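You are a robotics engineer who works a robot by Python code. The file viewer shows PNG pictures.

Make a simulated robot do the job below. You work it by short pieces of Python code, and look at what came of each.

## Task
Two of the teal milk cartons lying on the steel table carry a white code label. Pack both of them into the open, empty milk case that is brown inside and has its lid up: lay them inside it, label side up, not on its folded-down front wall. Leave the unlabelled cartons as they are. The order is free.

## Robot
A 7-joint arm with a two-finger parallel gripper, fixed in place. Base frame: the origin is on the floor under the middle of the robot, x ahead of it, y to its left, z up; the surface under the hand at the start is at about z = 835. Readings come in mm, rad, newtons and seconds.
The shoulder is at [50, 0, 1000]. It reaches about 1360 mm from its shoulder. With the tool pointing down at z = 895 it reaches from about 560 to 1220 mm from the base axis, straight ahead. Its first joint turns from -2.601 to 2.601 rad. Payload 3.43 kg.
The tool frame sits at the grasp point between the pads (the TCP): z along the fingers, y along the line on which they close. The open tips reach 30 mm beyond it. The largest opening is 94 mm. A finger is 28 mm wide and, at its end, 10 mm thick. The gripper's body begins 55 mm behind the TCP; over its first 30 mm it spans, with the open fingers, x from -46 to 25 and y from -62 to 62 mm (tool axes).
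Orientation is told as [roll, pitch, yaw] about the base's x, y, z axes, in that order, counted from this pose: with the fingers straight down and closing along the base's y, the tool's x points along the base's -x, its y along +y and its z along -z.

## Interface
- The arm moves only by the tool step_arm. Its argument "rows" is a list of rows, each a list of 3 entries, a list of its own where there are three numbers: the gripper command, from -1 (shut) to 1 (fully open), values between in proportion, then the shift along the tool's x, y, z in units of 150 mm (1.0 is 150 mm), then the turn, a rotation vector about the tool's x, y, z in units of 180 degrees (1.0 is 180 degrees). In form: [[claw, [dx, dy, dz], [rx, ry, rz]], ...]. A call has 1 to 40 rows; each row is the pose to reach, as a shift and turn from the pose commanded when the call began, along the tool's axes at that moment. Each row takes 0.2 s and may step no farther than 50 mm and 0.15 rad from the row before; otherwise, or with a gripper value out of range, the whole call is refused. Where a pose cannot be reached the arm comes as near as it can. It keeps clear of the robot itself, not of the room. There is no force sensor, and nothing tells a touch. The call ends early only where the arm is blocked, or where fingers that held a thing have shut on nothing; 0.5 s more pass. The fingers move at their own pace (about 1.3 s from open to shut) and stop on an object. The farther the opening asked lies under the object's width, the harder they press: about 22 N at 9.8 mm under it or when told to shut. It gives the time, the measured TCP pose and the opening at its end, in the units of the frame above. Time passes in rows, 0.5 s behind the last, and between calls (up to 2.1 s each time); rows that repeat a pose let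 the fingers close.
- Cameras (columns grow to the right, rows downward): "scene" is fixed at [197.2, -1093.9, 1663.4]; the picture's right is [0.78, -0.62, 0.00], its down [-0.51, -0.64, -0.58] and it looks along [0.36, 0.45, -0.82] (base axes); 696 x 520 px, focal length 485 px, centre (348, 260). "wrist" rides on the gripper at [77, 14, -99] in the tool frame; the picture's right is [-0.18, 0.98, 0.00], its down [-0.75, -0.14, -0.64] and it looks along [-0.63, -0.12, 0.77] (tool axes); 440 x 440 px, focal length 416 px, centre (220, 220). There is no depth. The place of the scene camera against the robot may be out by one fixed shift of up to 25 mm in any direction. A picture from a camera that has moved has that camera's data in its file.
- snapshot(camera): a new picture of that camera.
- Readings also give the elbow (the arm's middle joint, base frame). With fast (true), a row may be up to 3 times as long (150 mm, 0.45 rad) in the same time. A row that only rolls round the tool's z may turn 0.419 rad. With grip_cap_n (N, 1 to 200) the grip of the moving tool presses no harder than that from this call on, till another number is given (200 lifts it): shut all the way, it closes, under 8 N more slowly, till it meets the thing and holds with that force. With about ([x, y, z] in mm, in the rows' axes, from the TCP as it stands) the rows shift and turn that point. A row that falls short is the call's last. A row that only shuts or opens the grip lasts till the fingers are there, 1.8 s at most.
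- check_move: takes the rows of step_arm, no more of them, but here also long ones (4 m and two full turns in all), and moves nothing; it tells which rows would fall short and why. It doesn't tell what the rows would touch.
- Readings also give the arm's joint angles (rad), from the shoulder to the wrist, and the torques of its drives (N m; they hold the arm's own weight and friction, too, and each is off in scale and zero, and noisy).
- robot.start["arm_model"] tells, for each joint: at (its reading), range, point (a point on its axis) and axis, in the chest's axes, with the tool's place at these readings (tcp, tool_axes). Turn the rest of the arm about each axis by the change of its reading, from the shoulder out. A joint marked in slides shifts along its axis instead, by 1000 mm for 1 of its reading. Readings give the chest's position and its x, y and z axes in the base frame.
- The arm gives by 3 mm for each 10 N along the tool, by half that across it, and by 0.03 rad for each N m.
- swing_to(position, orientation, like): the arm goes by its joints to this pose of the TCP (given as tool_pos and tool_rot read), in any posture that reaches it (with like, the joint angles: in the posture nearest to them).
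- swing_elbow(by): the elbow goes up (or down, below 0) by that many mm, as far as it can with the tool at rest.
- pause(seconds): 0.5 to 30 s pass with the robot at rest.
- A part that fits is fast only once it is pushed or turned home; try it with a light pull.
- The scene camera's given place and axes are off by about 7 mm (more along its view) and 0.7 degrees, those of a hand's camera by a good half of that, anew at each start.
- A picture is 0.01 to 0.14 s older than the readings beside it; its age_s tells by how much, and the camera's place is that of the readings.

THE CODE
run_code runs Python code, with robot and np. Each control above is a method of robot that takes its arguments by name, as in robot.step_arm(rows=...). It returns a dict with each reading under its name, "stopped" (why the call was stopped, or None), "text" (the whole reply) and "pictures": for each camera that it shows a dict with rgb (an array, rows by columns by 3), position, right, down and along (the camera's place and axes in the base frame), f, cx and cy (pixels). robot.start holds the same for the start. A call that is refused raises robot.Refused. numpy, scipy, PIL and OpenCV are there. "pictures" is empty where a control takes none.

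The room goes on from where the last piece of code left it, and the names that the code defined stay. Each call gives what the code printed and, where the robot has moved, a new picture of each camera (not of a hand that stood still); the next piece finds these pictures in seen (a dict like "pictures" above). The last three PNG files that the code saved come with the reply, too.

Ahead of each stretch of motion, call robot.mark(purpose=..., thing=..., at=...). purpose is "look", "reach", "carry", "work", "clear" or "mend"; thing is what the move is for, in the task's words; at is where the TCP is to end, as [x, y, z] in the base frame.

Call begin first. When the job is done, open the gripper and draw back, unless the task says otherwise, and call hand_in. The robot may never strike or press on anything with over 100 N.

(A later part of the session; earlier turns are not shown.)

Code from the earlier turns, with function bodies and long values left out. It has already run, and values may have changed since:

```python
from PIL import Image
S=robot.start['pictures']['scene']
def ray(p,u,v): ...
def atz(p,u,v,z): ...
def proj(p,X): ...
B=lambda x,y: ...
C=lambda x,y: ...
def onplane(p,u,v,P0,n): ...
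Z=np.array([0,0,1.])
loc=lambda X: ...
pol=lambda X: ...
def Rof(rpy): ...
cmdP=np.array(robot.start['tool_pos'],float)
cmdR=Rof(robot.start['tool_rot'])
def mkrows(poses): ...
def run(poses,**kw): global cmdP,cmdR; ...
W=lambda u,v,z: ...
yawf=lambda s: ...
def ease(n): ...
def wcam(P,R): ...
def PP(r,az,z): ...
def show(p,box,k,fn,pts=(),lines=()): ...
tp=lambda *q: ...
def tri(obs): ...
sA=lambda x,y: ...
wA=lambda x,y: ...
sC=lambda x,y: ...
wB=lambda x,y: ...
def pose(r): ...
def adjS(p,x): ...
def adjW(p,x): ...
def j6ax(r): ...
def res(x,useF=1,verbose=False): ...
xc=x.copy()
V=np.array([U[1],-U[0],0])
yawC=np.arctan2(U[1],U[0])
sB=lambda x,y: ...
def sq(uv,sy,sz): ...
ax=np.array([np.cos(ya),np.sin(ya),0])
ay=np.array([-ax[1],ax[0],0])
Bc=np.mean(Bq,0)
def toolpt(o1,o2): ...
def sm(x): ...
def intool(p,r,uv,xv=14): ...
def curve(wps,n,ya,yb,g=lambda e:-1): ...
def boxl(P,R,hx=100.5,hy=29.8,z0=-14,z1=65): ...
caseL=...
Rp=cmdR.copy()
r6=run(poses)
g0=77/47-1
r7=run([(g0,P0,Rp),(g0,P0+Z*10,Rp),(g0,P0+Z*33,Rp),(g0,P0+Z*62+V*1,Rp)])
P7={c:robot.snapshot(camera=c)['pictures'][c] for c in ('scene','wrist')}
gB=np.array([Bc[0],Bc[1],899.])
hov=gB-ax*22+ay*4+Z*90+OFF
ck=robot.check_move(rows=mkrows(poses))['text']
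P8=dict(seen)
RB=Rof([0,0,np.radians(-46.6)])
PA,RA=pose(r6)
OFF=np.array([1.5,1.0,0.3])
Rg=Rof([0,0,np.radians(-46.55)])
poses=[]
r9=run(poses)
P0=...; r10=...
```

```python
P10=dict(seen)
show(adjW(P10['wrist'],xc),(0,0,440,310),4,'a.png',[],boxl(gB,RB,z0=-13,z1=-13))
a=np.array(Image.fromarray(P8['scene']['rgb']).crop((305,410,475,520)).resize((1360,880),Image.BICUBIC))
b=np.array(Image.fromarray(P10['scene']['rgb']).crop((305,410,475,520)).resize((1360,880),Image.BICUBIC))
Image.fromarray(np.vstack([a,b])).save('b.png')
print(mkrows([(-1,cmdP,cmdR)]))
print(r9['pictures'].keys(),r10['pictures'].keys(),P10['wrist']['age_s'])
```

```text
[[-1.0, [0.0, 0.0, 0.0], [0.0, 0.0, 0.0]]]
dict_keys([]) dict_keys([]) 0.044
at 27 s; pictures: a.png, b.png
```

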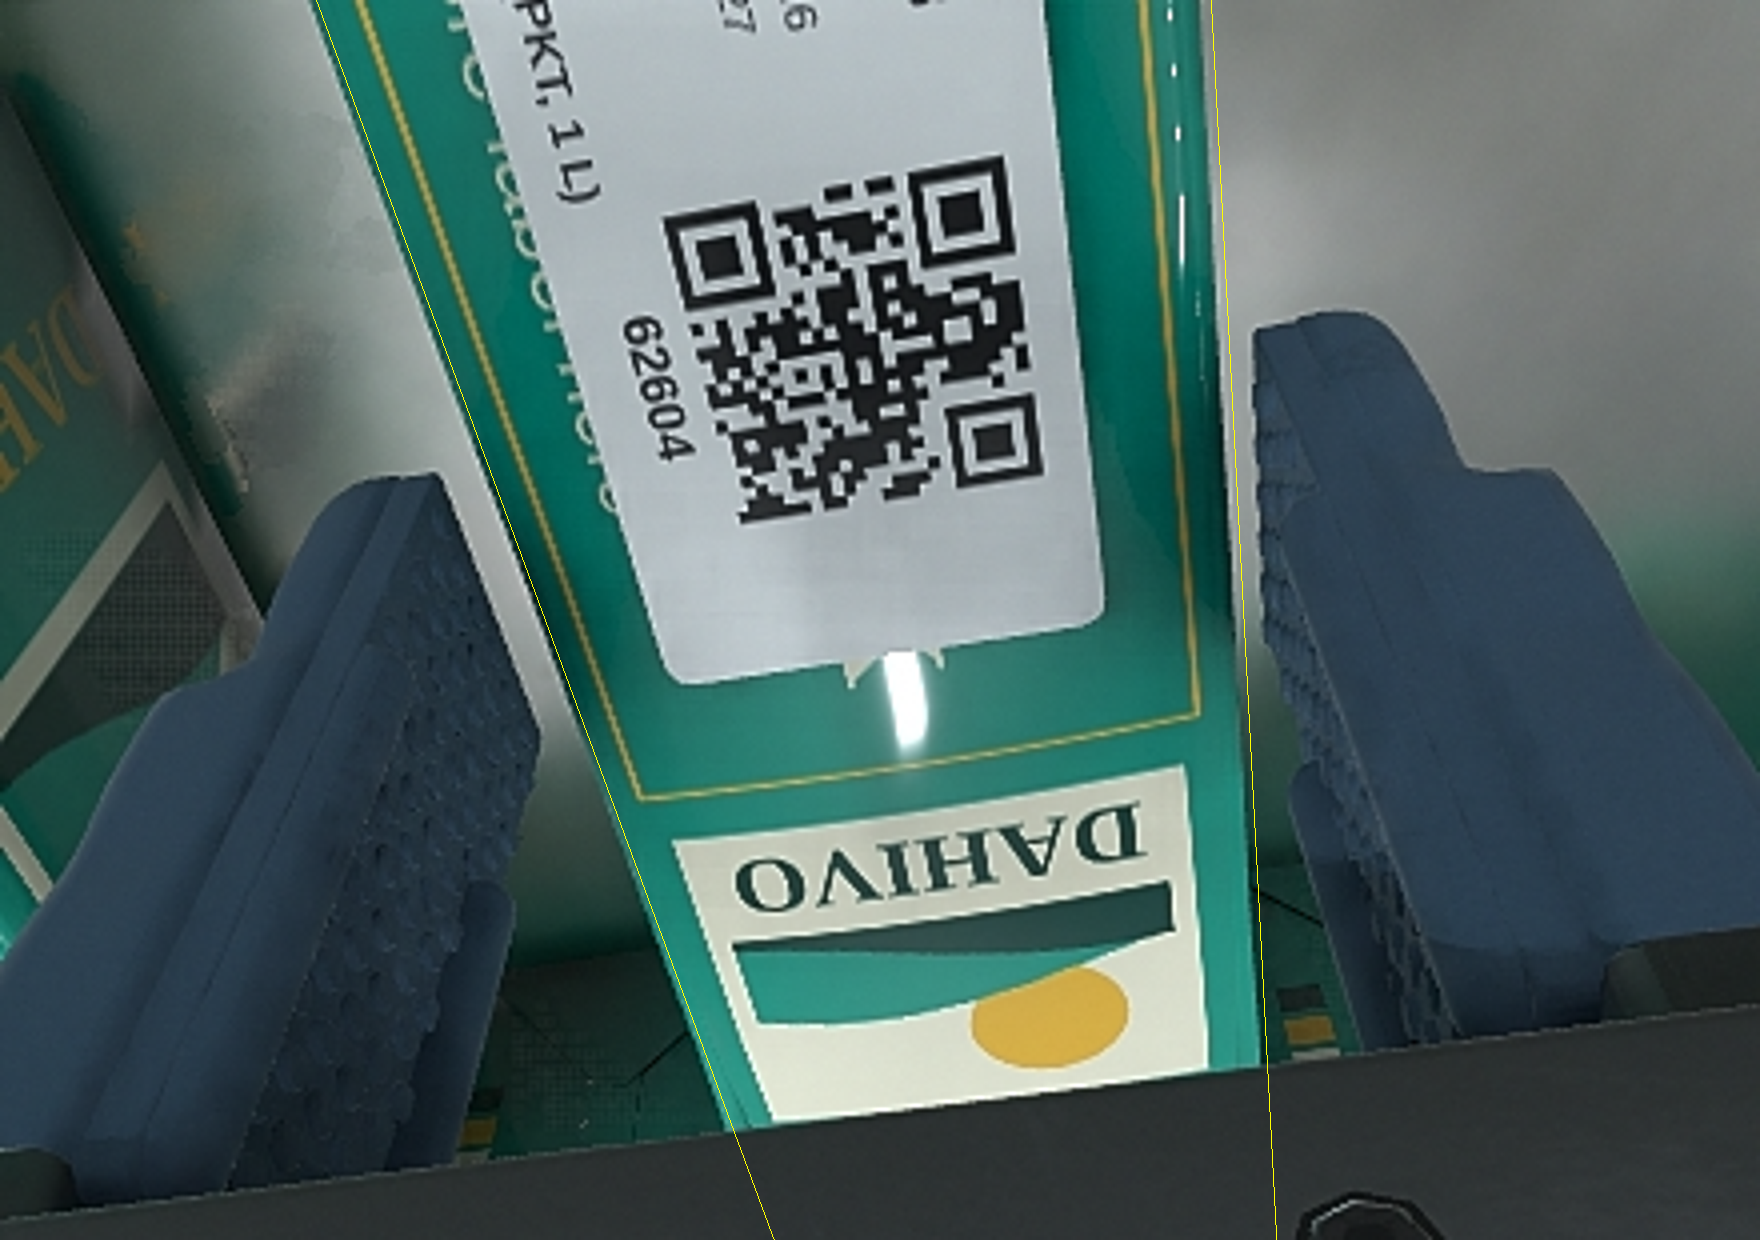

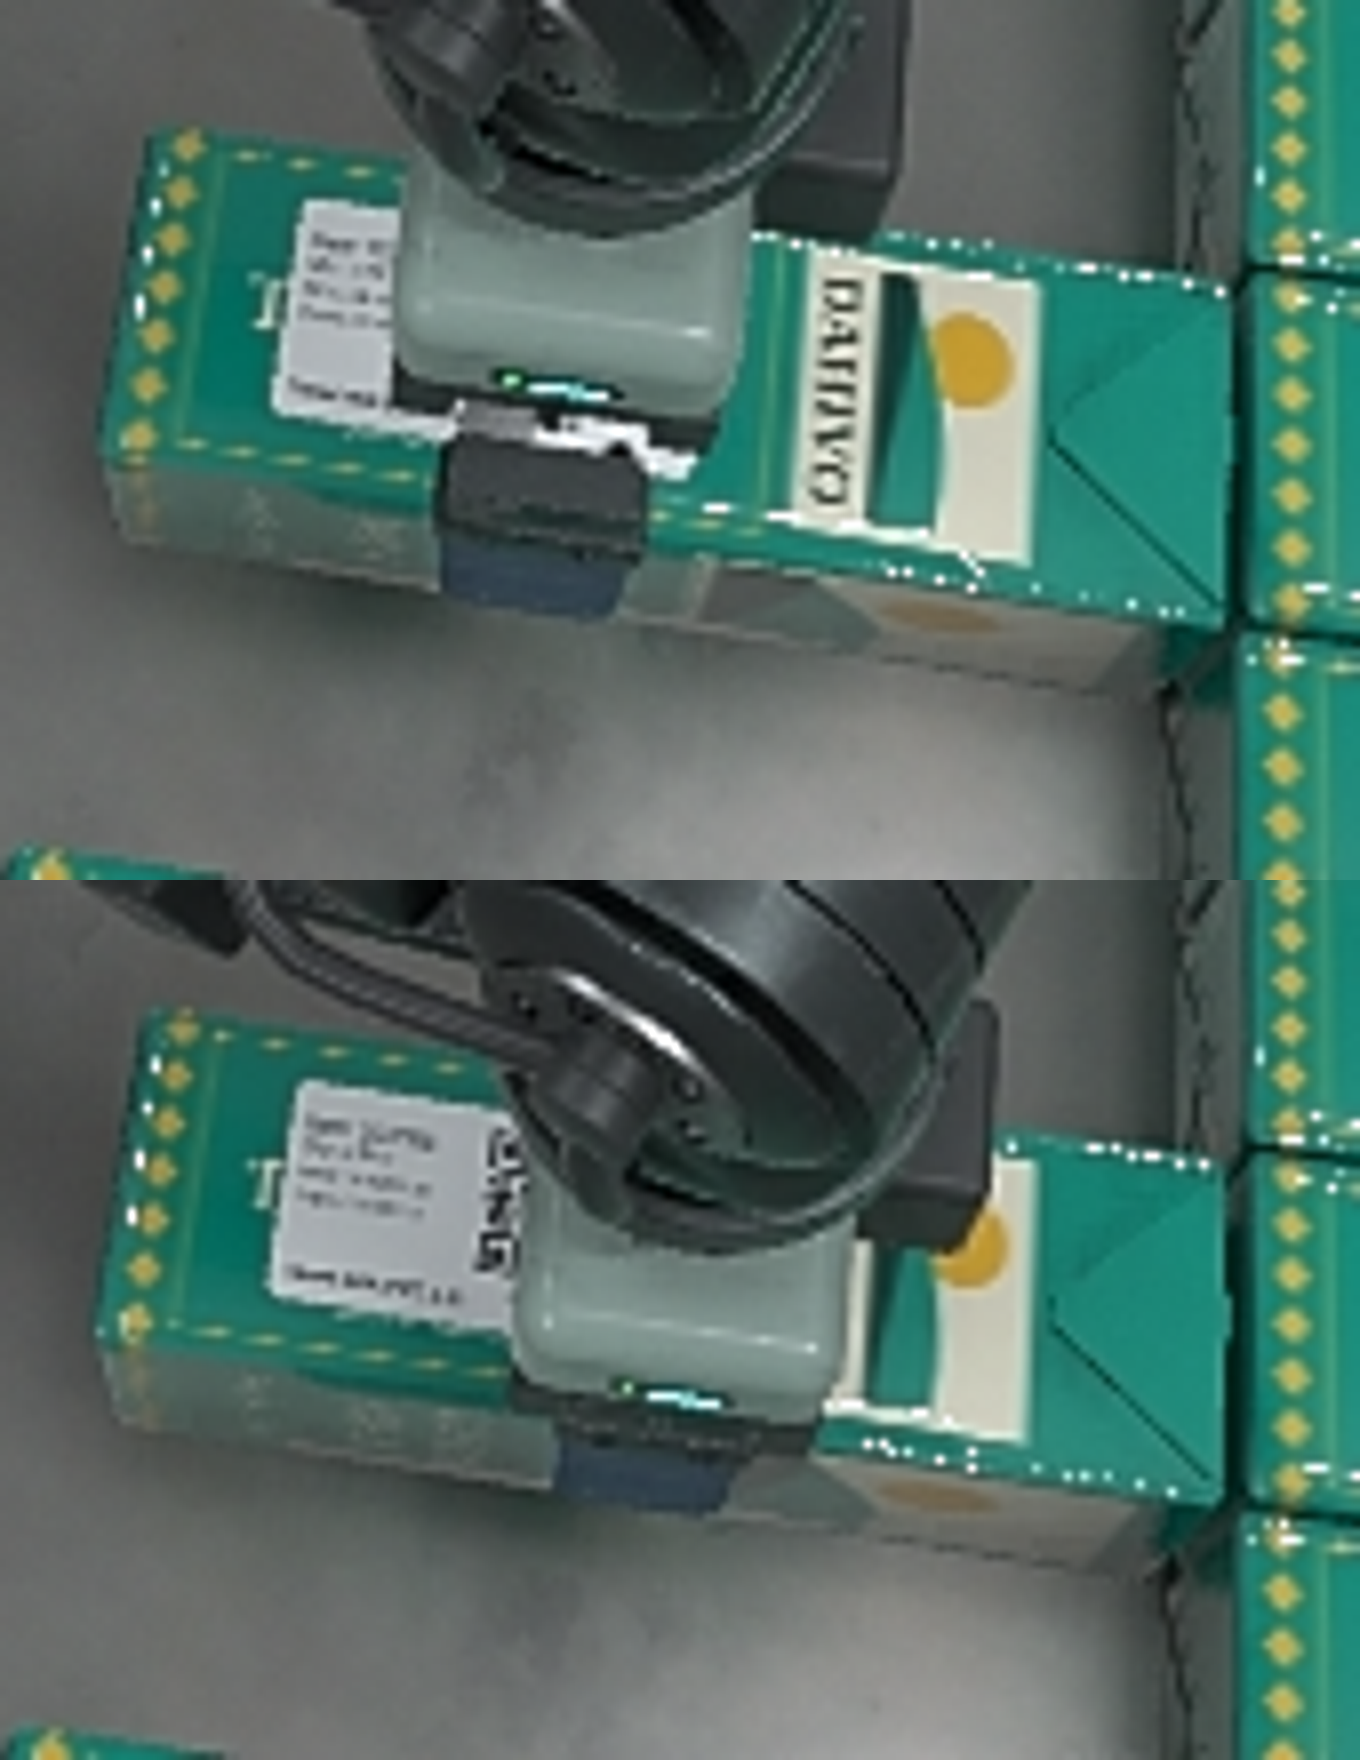

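```python
gB2=gB-0.8*ax; gB2[2]=876
robot.mark(purpose='mend',thing='second labelled milk carton, grip anew deeper after it slipped',at=gB2.tolist())
P0=cmdP.copy(); go=80/47-1
poses=[(go,P0,Rg)]+[(go,P0+(gB2+OFF-P0)*e,Rg) for e in ease(4)]
poses.append((-1,poses[-1][1],Rg))
r11=run(poses)
w11=robot.snapshot(camera='wrist')['pictures']['wrist']
if r11['stopped'] is None and 62<r11['gripper_width']<69:
    placeB=W(119,132,879.)
    robot.mark(purpose='carry',thing='second labelled milk carton, into the milk case',at=placeB.tolist())
    P0=cmdP.copy()
    r12=run([(-1,P0+Z*dz-ax*dx,Rg) for dz,dx in ((2,0.2),(6,0.7),(12,1.5),(18,2),(23,2))])
    w12=robot.snapshot(camera='wrist')['pictures']['wrist']
    Image.fromarray(np.hstack([w11['rgb'],w12['rgb']])).resize((1760,880),Image.BICUBIC).save('a.png')
```

```text
clock: 30.6
tool_pos: [354.1, -975.0, 875.3]
tool_rot: [0.002, -0.001, -0.809]
gripper_width: 64.9
joint angles: [1.267, 1.644, 0.25, 0.276, 0.0, -1.646, -0.457]
joint torques: [2.54, 38.86, 5.73, 2.39, -0.14, 0.02, -0.17]
elbow: [324.4, -881.4, 1067.0]
joints allow a turn about the tool's z of: [3.316, -2.443]
chest position: [-0.1, -0.0, 1000.3]
chest axes: [[1.0, 0.0, 0.0], [0.0, 1.0, 0.0], [0.0, 0.0, 1.0]]
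cmd [ 356.8 -973.8  876.3] stopped None
clock: 31.9
tool_pos: [354.6, -973.7, 898.2]
tool_rot: [0.002, 0.001, -0.809]
gripper_width: 64.9
joint angles: [1.267, 1.667, 0.25, 0.274, 0.0, -1.669, -0.457]
joint torques: [1.93, 53.29, 6.37, 3.82, -0.24, -0.14, -0.16]
elbow: [324.7, -880.7, 1089.2]
joints allow a turn about the tool's z of: [3.316, -2.443]
chest position: [0.0, -0.4, 1000.3]
chest axes: [[1.0, 0.0, -0.0002], [0.0, 1.0, 0.0004], [0.0002, -0.0004, 1.0]]
cmd [ 355.5 -972.3  899.3] stopped None
at 32 s; pictures: scene, wrist, a.png
```

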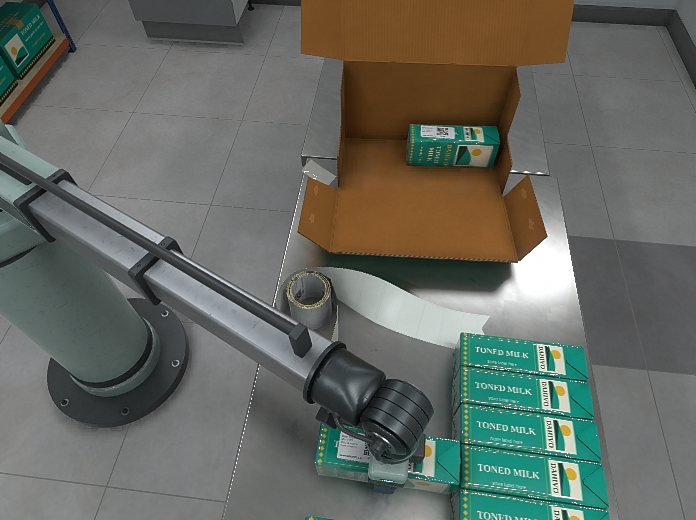

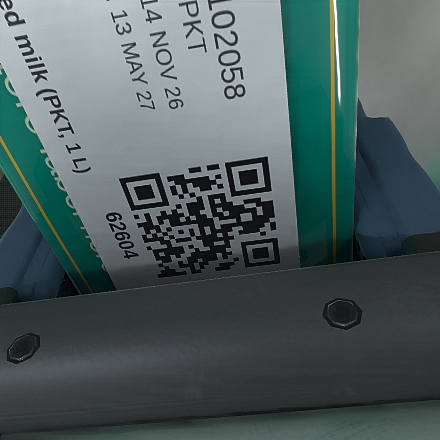

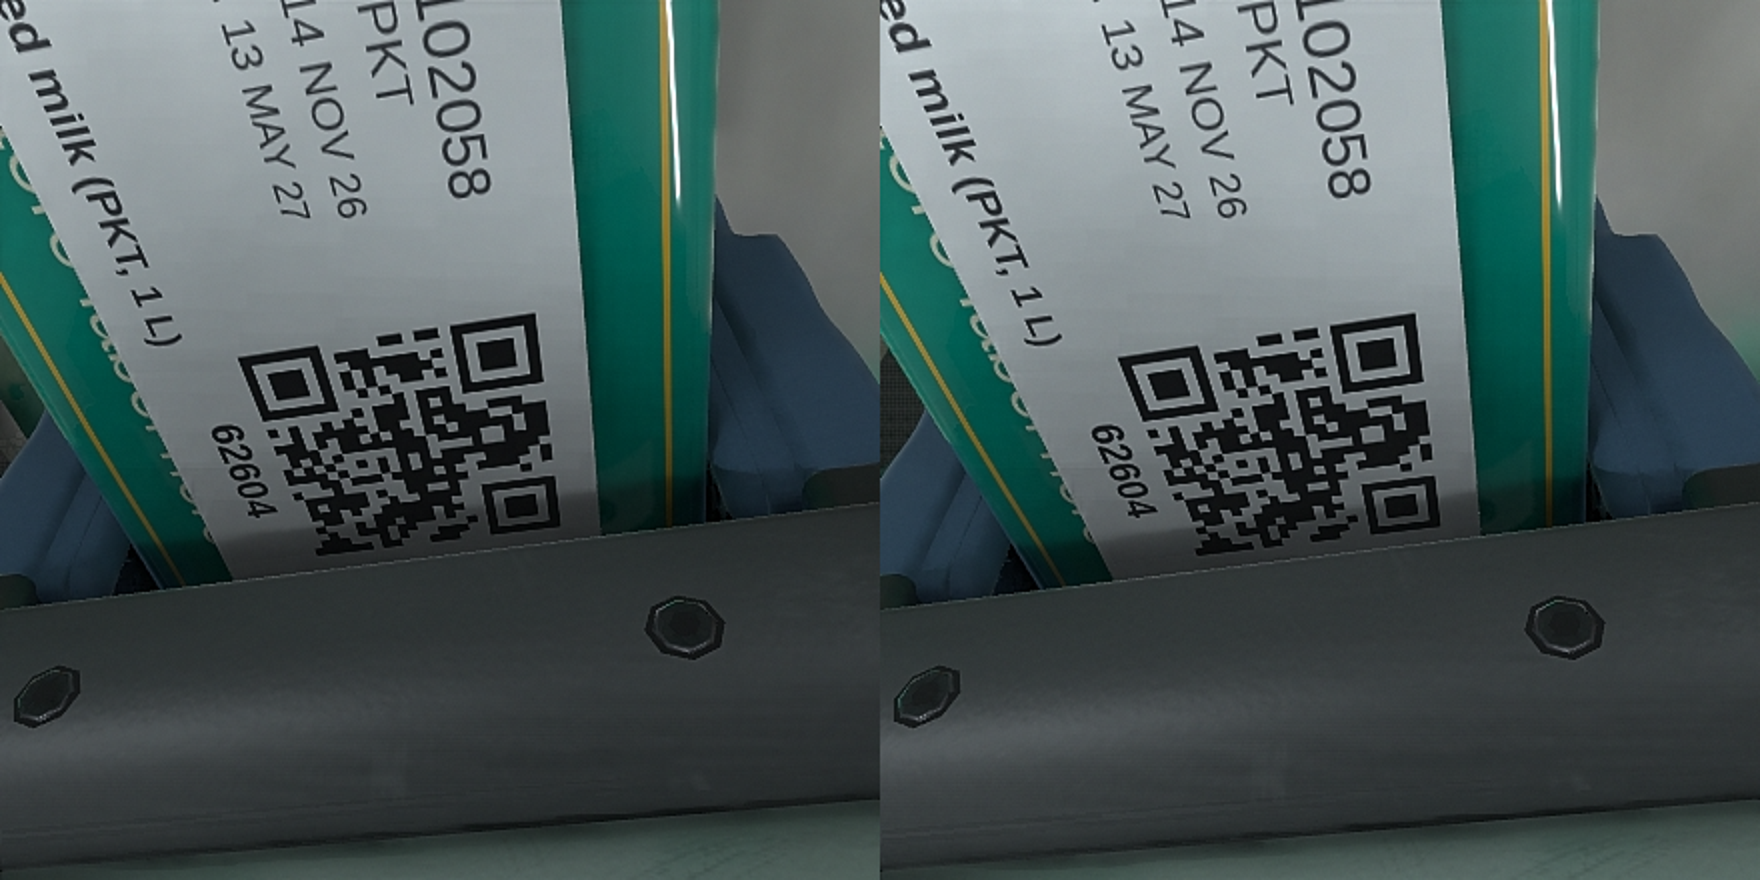

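```python
def ease(n,a=0.25): 
    x=np.arange(1,n+1)/n; return a*x+(1-a)*(3*x**2-2*x**3)
l=loc(cmdP)
poses=curve([cmdP,W(l[0],l[1]-6,955),W(112,690,988),W(135,400,985),W(124,200,950),W(119,140,900)+OFF],25,np.radians(-46.55),yawC)
for g,P,R in poses: print(loc(P))
ck=robot.check_move(rows=mkrows(poses))['text']; print(ck)
if ck.startswith('every'):
    r13=run(poses); print(loc(np.array(r13['tool_pos'])))
    sc=robot.snapshot(camera='scene')['pictures']['scene']
    show(adjS(sc,xc),(290,20,530,230),6,'a.png',[],boxl(*pose(r13),z0=-38,z1=40)+caseL)
```

```text
[104.1 769.8 911. ]
[104.1 768.7 927.3]
[104.1 766.3 945.3]
[104.3 761.  960.3]
[106.4 740.8 974.8]
[110.1 708.3 985.9]
[113.3 676.4 988. ]
[116.7 643.6 987.9]
[120.4 608.3 987.7]
[124.3 571.  987.5]
[128.1 532.3 987.1]
[131.3 492.9 986.6]
[133.7 453.3 986. ]
[134.9 414.3 985.3]
[134.7 376.1 984. ]
[133.3 338.  980.6]
[131.2 301.3 975.3]
[128.9 267.2 968.7]
[126.6 236.6 961.2]
[124.7 210.1 953.4]
[123.2 188.  944.5]
[121.9 170.  931.6]
[120.8 155.8 918.4]
[120.  145.2 907.6]
[119.5 138.3 900.3]
every row is in reach
clock: 37.5
tool_pos: [784.1, -510.9, 899.8]
tool_rot: [0.006, -0.003, -0.723]
gripper_width: 64.9
joint angles: [0.609, 1.681, 0.188, 0.209, 0.005, -1.677, 0.113]
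joint torques: [2.11, 46.53, 8.21, 4.7, -0.23, -0.16, -0.23]
elbow: [702.5, -454.9, 1087.0]
joints allow a turn about the tool's z of: [2.793, -2.967]
chest position: [0.1, -0.1, 1000.3]
chest axes: [[1.0, 0.0, -0.0003], [0.0, 1.0, 0.0002], [0.0003, -0.0002, 1.0]]
cmd [ 784.6 -508.4  900.3] stopped None
[120.7 140.4 899.8]
at 38 s; pictures: scene, wrist, a.png
```

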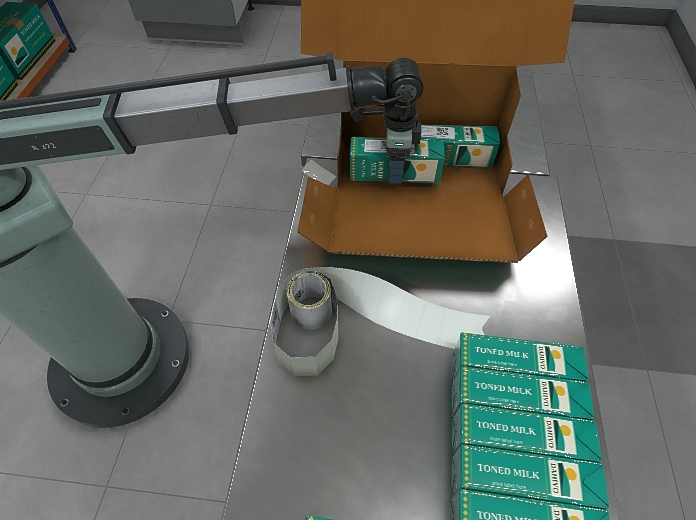

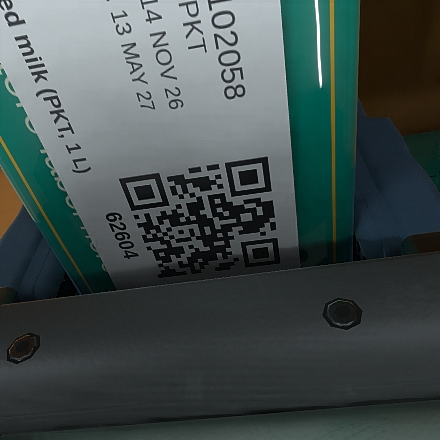

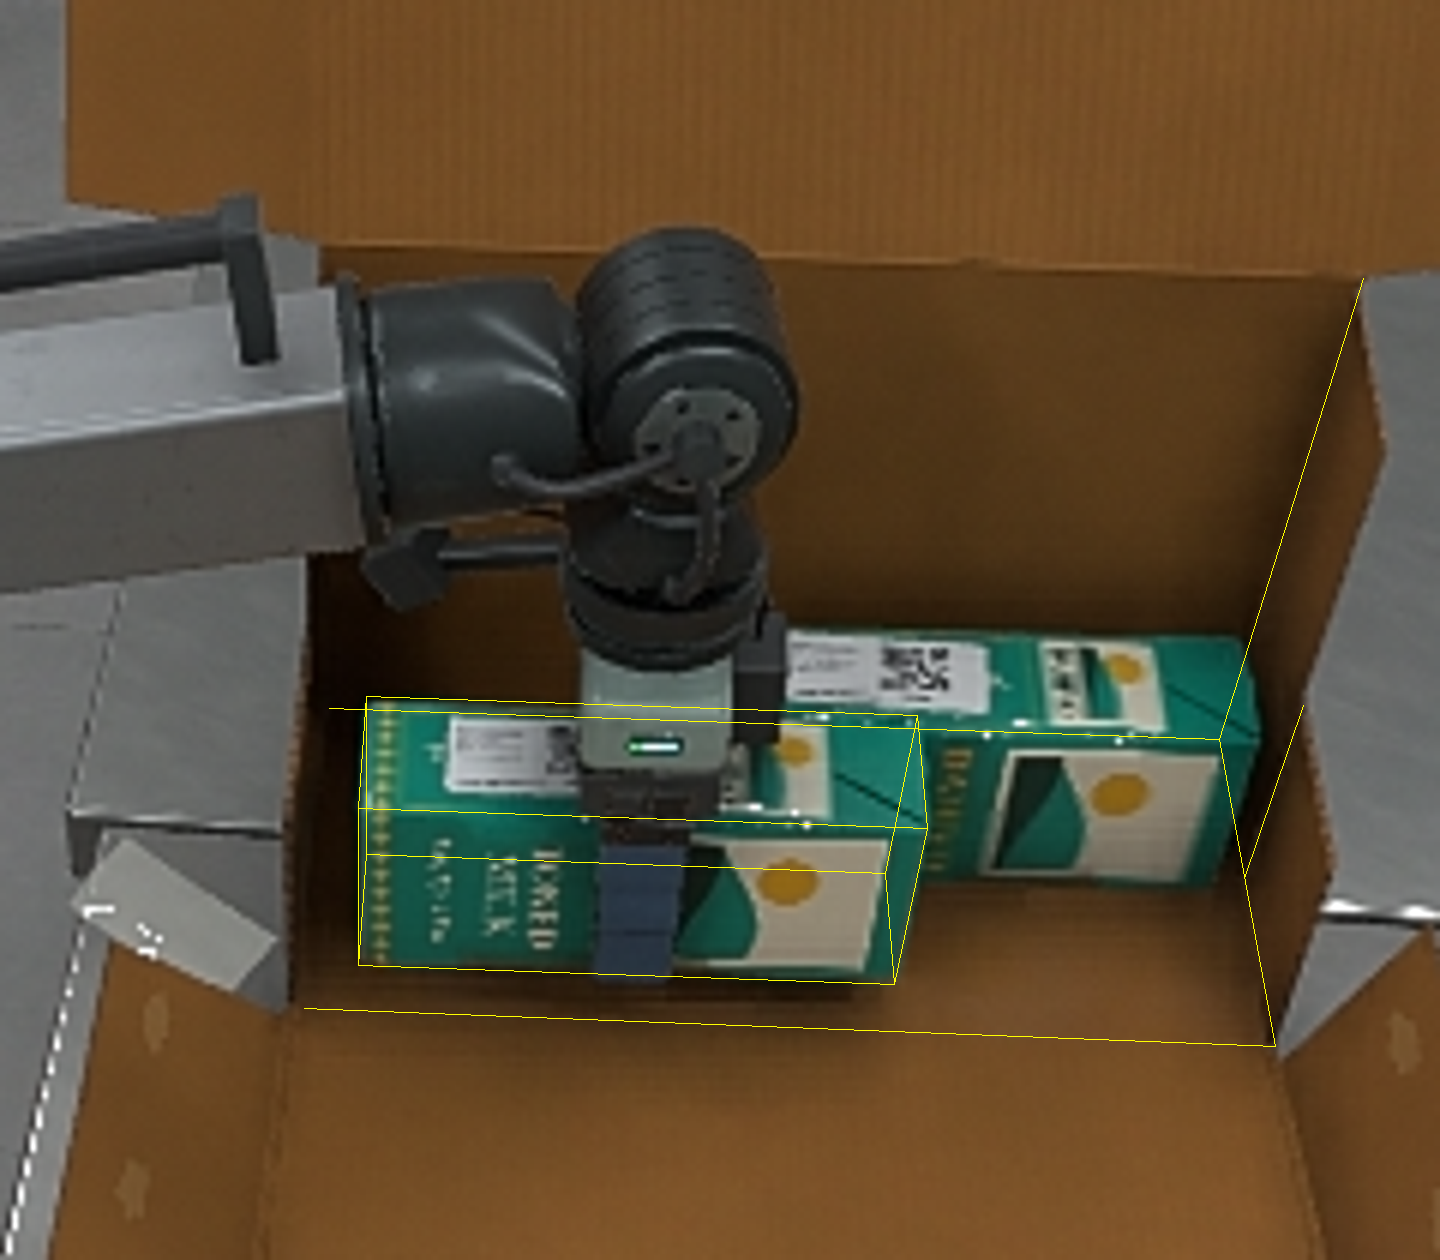

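```python
P0=cmdP.copy(); Rp=cmdR.copy(); P1_=W(119,128.5,877.5)
poses=[(-1,P0+(P1_-P0)*np.array([h,h,e]),Rp) for h,e in ((0.6,0.4),(1,0.8),(1,1))]
r14=run(poses); print(loc(np.array(r14['tool_pos'])))
```

```text
clock: 38.6
tool_pos: [790.9, -502.8, 877.5]
tool_rot: [0.003, -0.002, -0.723]
gripper_width: 64.9
joint angles: [0.597, 1.658, 0.188, 0.209, 0.002, -1.656, 0.126]
joint torques: [1.66, 41.24, 7.04, 5.12, -0.23, -0.1, 0.03]
elbow: [707.2, -446.7, 1071.3]
joints allow a turn about the tool's z of: [2.793, -3.142]
chest position: [0.1, -0.1, 1000.3]
chest axes: [[1.0, 0.0, -0.0002], [0.0, 1.0, 0.0001], [0.0002, -0.0001, 1.0]]
cmd [ 790.7 -500.8  877.5] stopped None
[120.5 129.9 877.5]
at 39 s; pictures: scene, wrist
```

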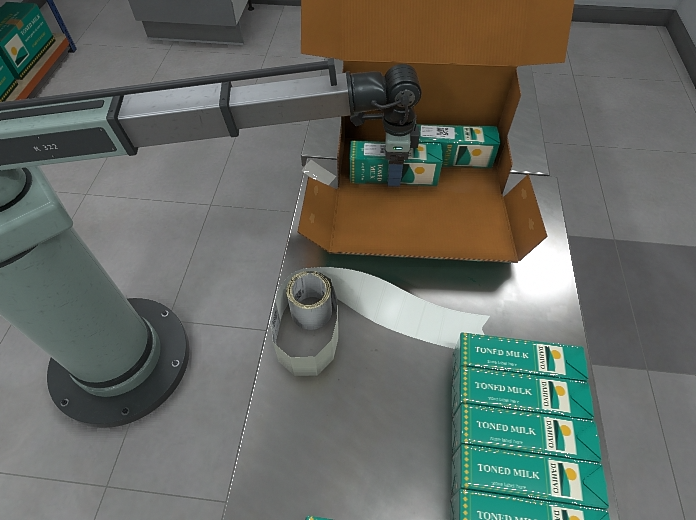

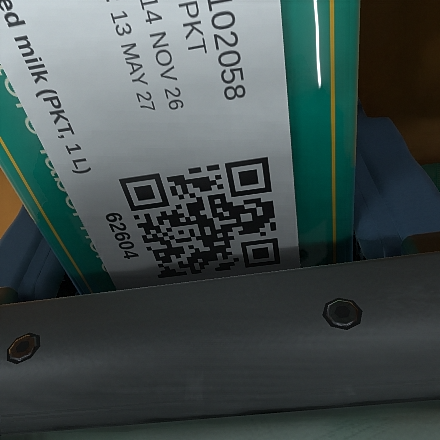

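```python
P0=cmdP.copy(); end=P0+Z*230+V*30
robot.mark(purpose='clear',thing='second labelled milk carton',at=end.tolist())
poses=[(go,P0,Rp)]+[(go+(1-go)*sm(e*3),P0+Z*230*e+V*30*sm((e-0.35)/0.65),Rp) for e in ease(8)]
ck=robot.check_move(rows=mkrows(poses))['text']; print(ck)
r15=run(poses)
sc=robot.snapshot(camera='scene')['pictures']['scene']; wc=robot.snapshot(camera='wrist')['pictures']['wrist']
show(adjS(sc,xc),(320,100,530,210),7,'a.png',[],caseL[2:3])
show(adjW(wc,xc),(0,0,440,310),3,'b.png')
df=np.abs(sc['rgb'].astype(int)-S['rgb'].astype(int)).max(2)
Image.fromarray(np.clip(df*3,0,255).astype(np.uint8)).resize((1392,1040)).save('c.png')
```

```text
every row is in reach
clock: 41.3
tool_pos: [771.0, -524.1, 1108.5]
tool_rot: [0.001, -0.002, -0.723]
gripper_width: 93.8
joint angles: [0.63, 1.904, 0.211, 0.23, 0.0, -1.902, 0.093]
joint torques: [1.86, 34.62, 12.49, 9.68, -0.12, 0.0, -0.2]
elbow: [694.0, -467.7, 1273.8]
joints allow a turn about the tool's z of: [2.793, -2.967]
chest position: [-0.1, -0.0, 1000.3]
chest axes: [[1.0, 0.0, 0.0], [0.0, 1.0, 0.0], [0.0, 0.0, 1.0]]
cmd [ 770.9 -523.3 1107.5] stopped None
at 41 s; pictures: scene, wrist, a.png, b.png, c.png
```

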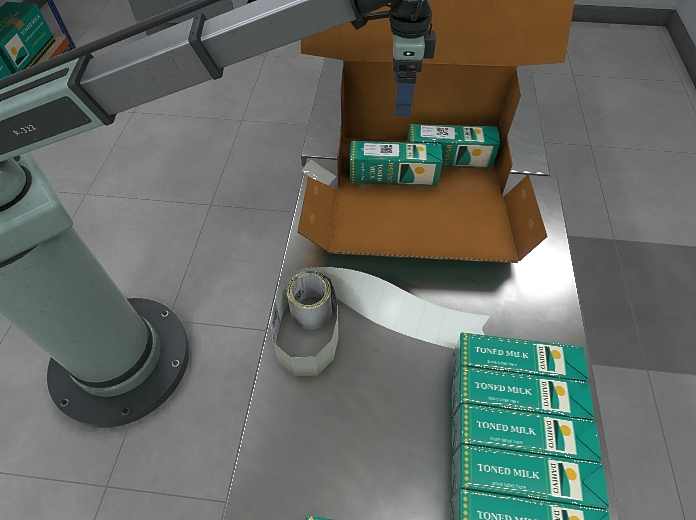

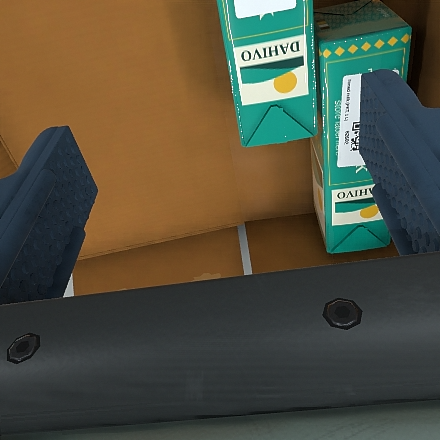

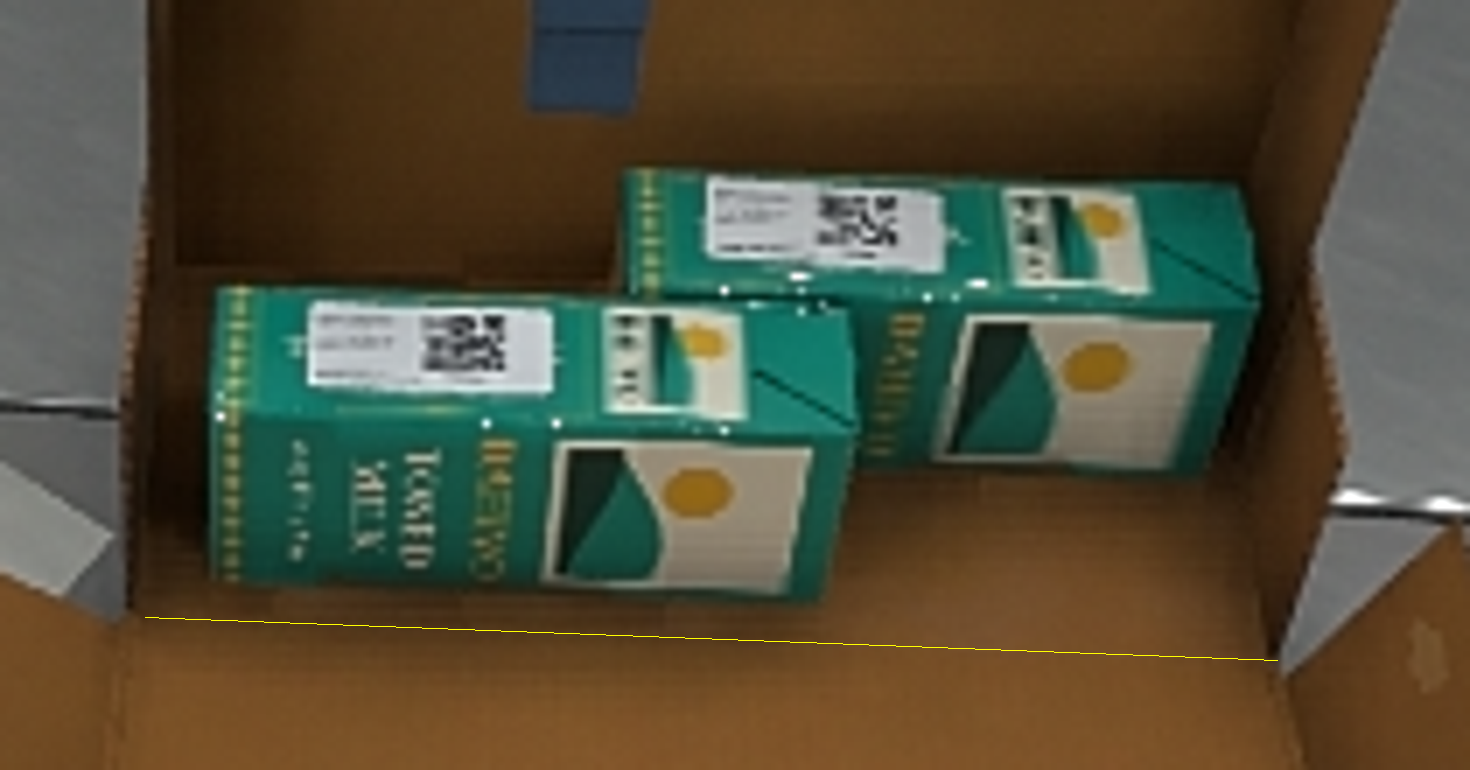

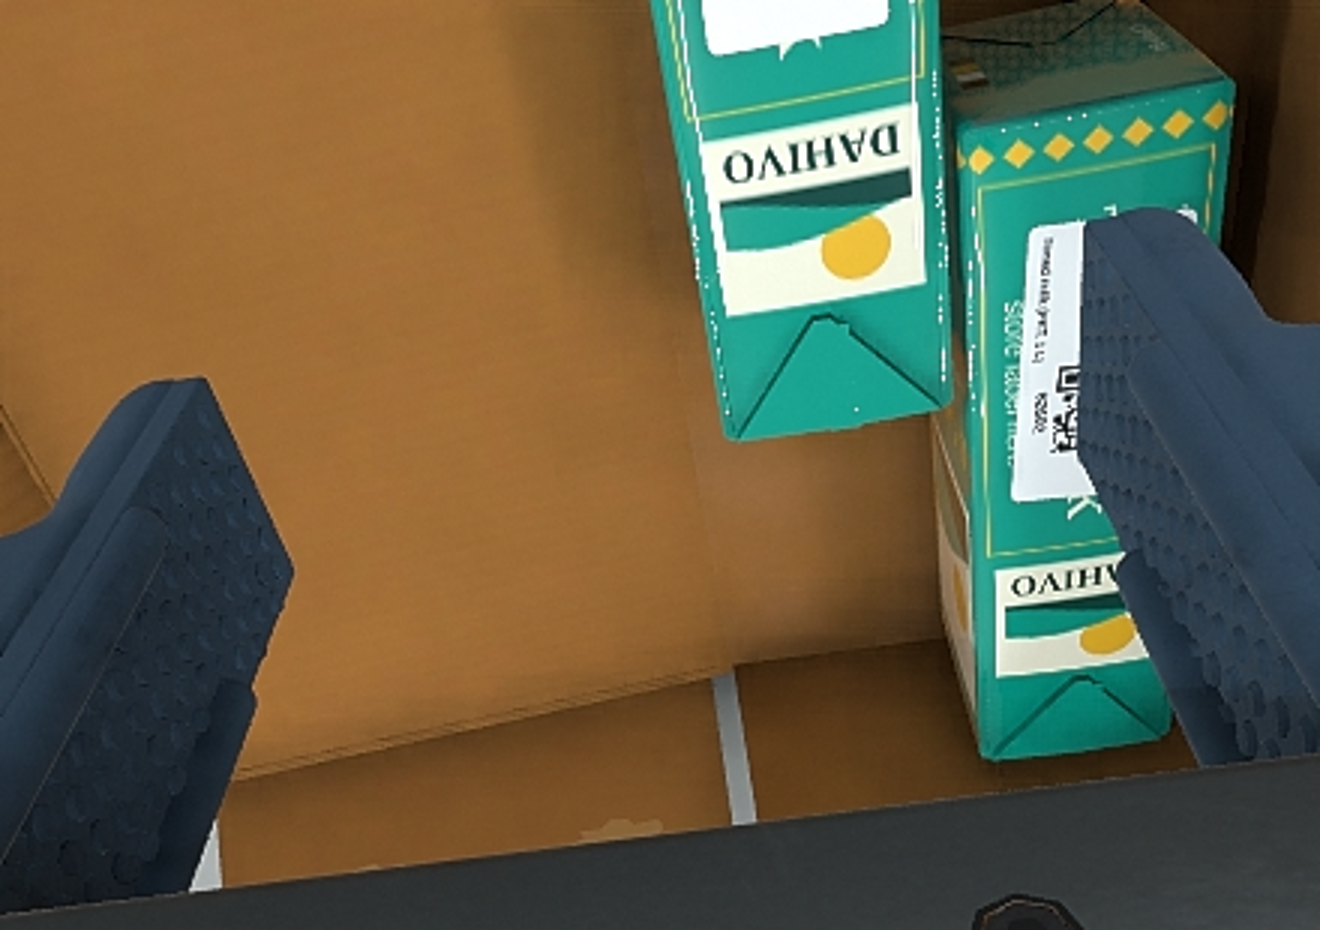

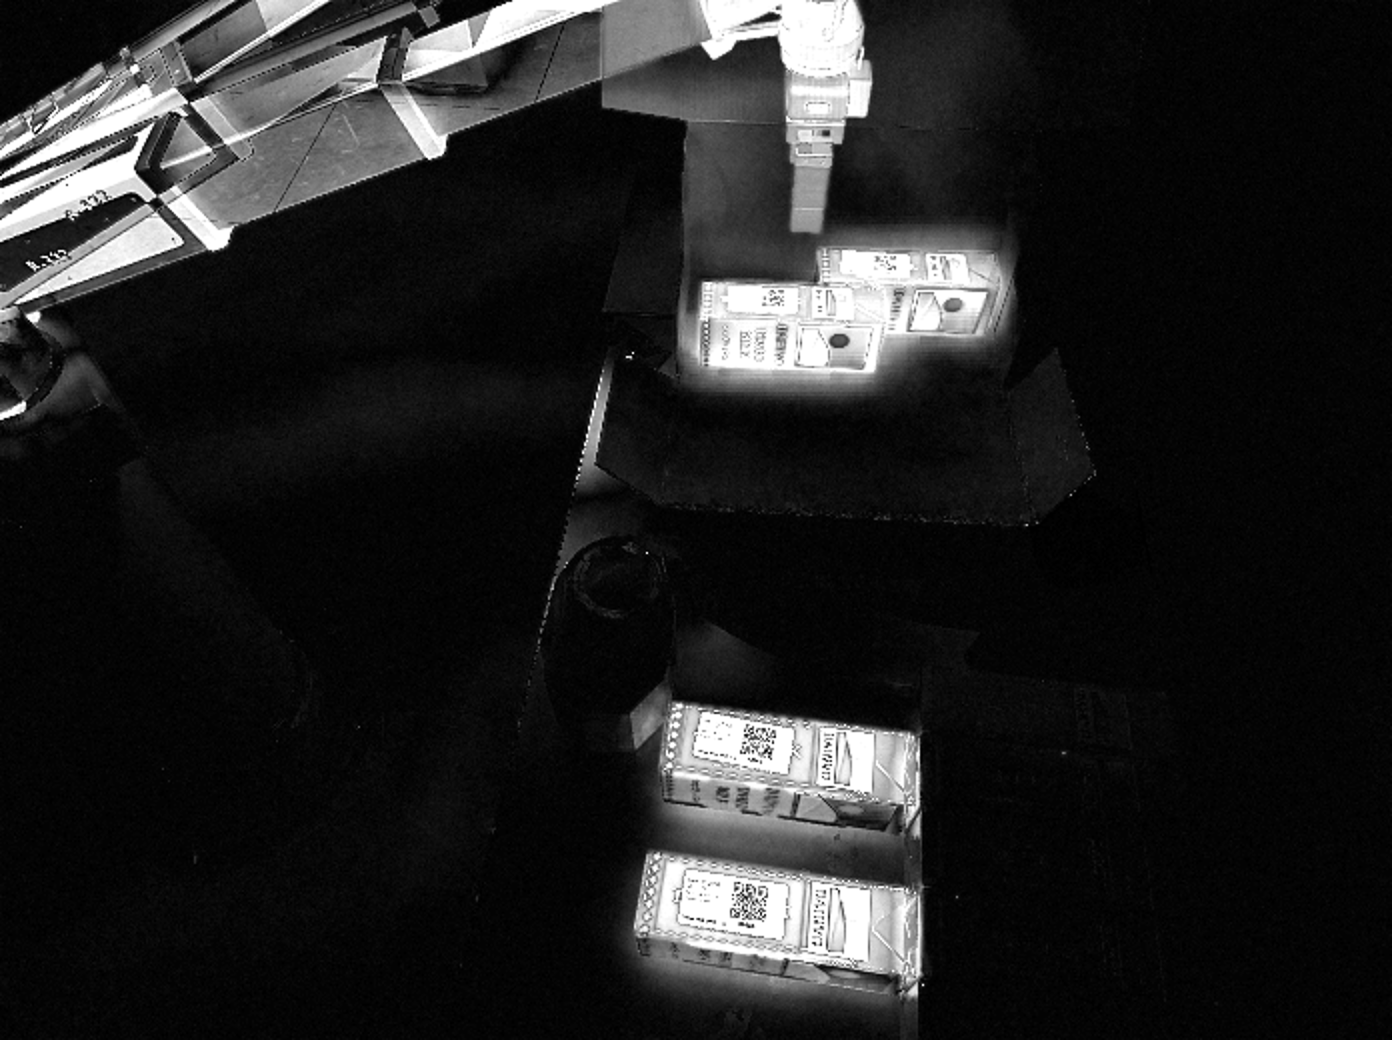

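Request:
hand_in()

```text
Handed in.
```

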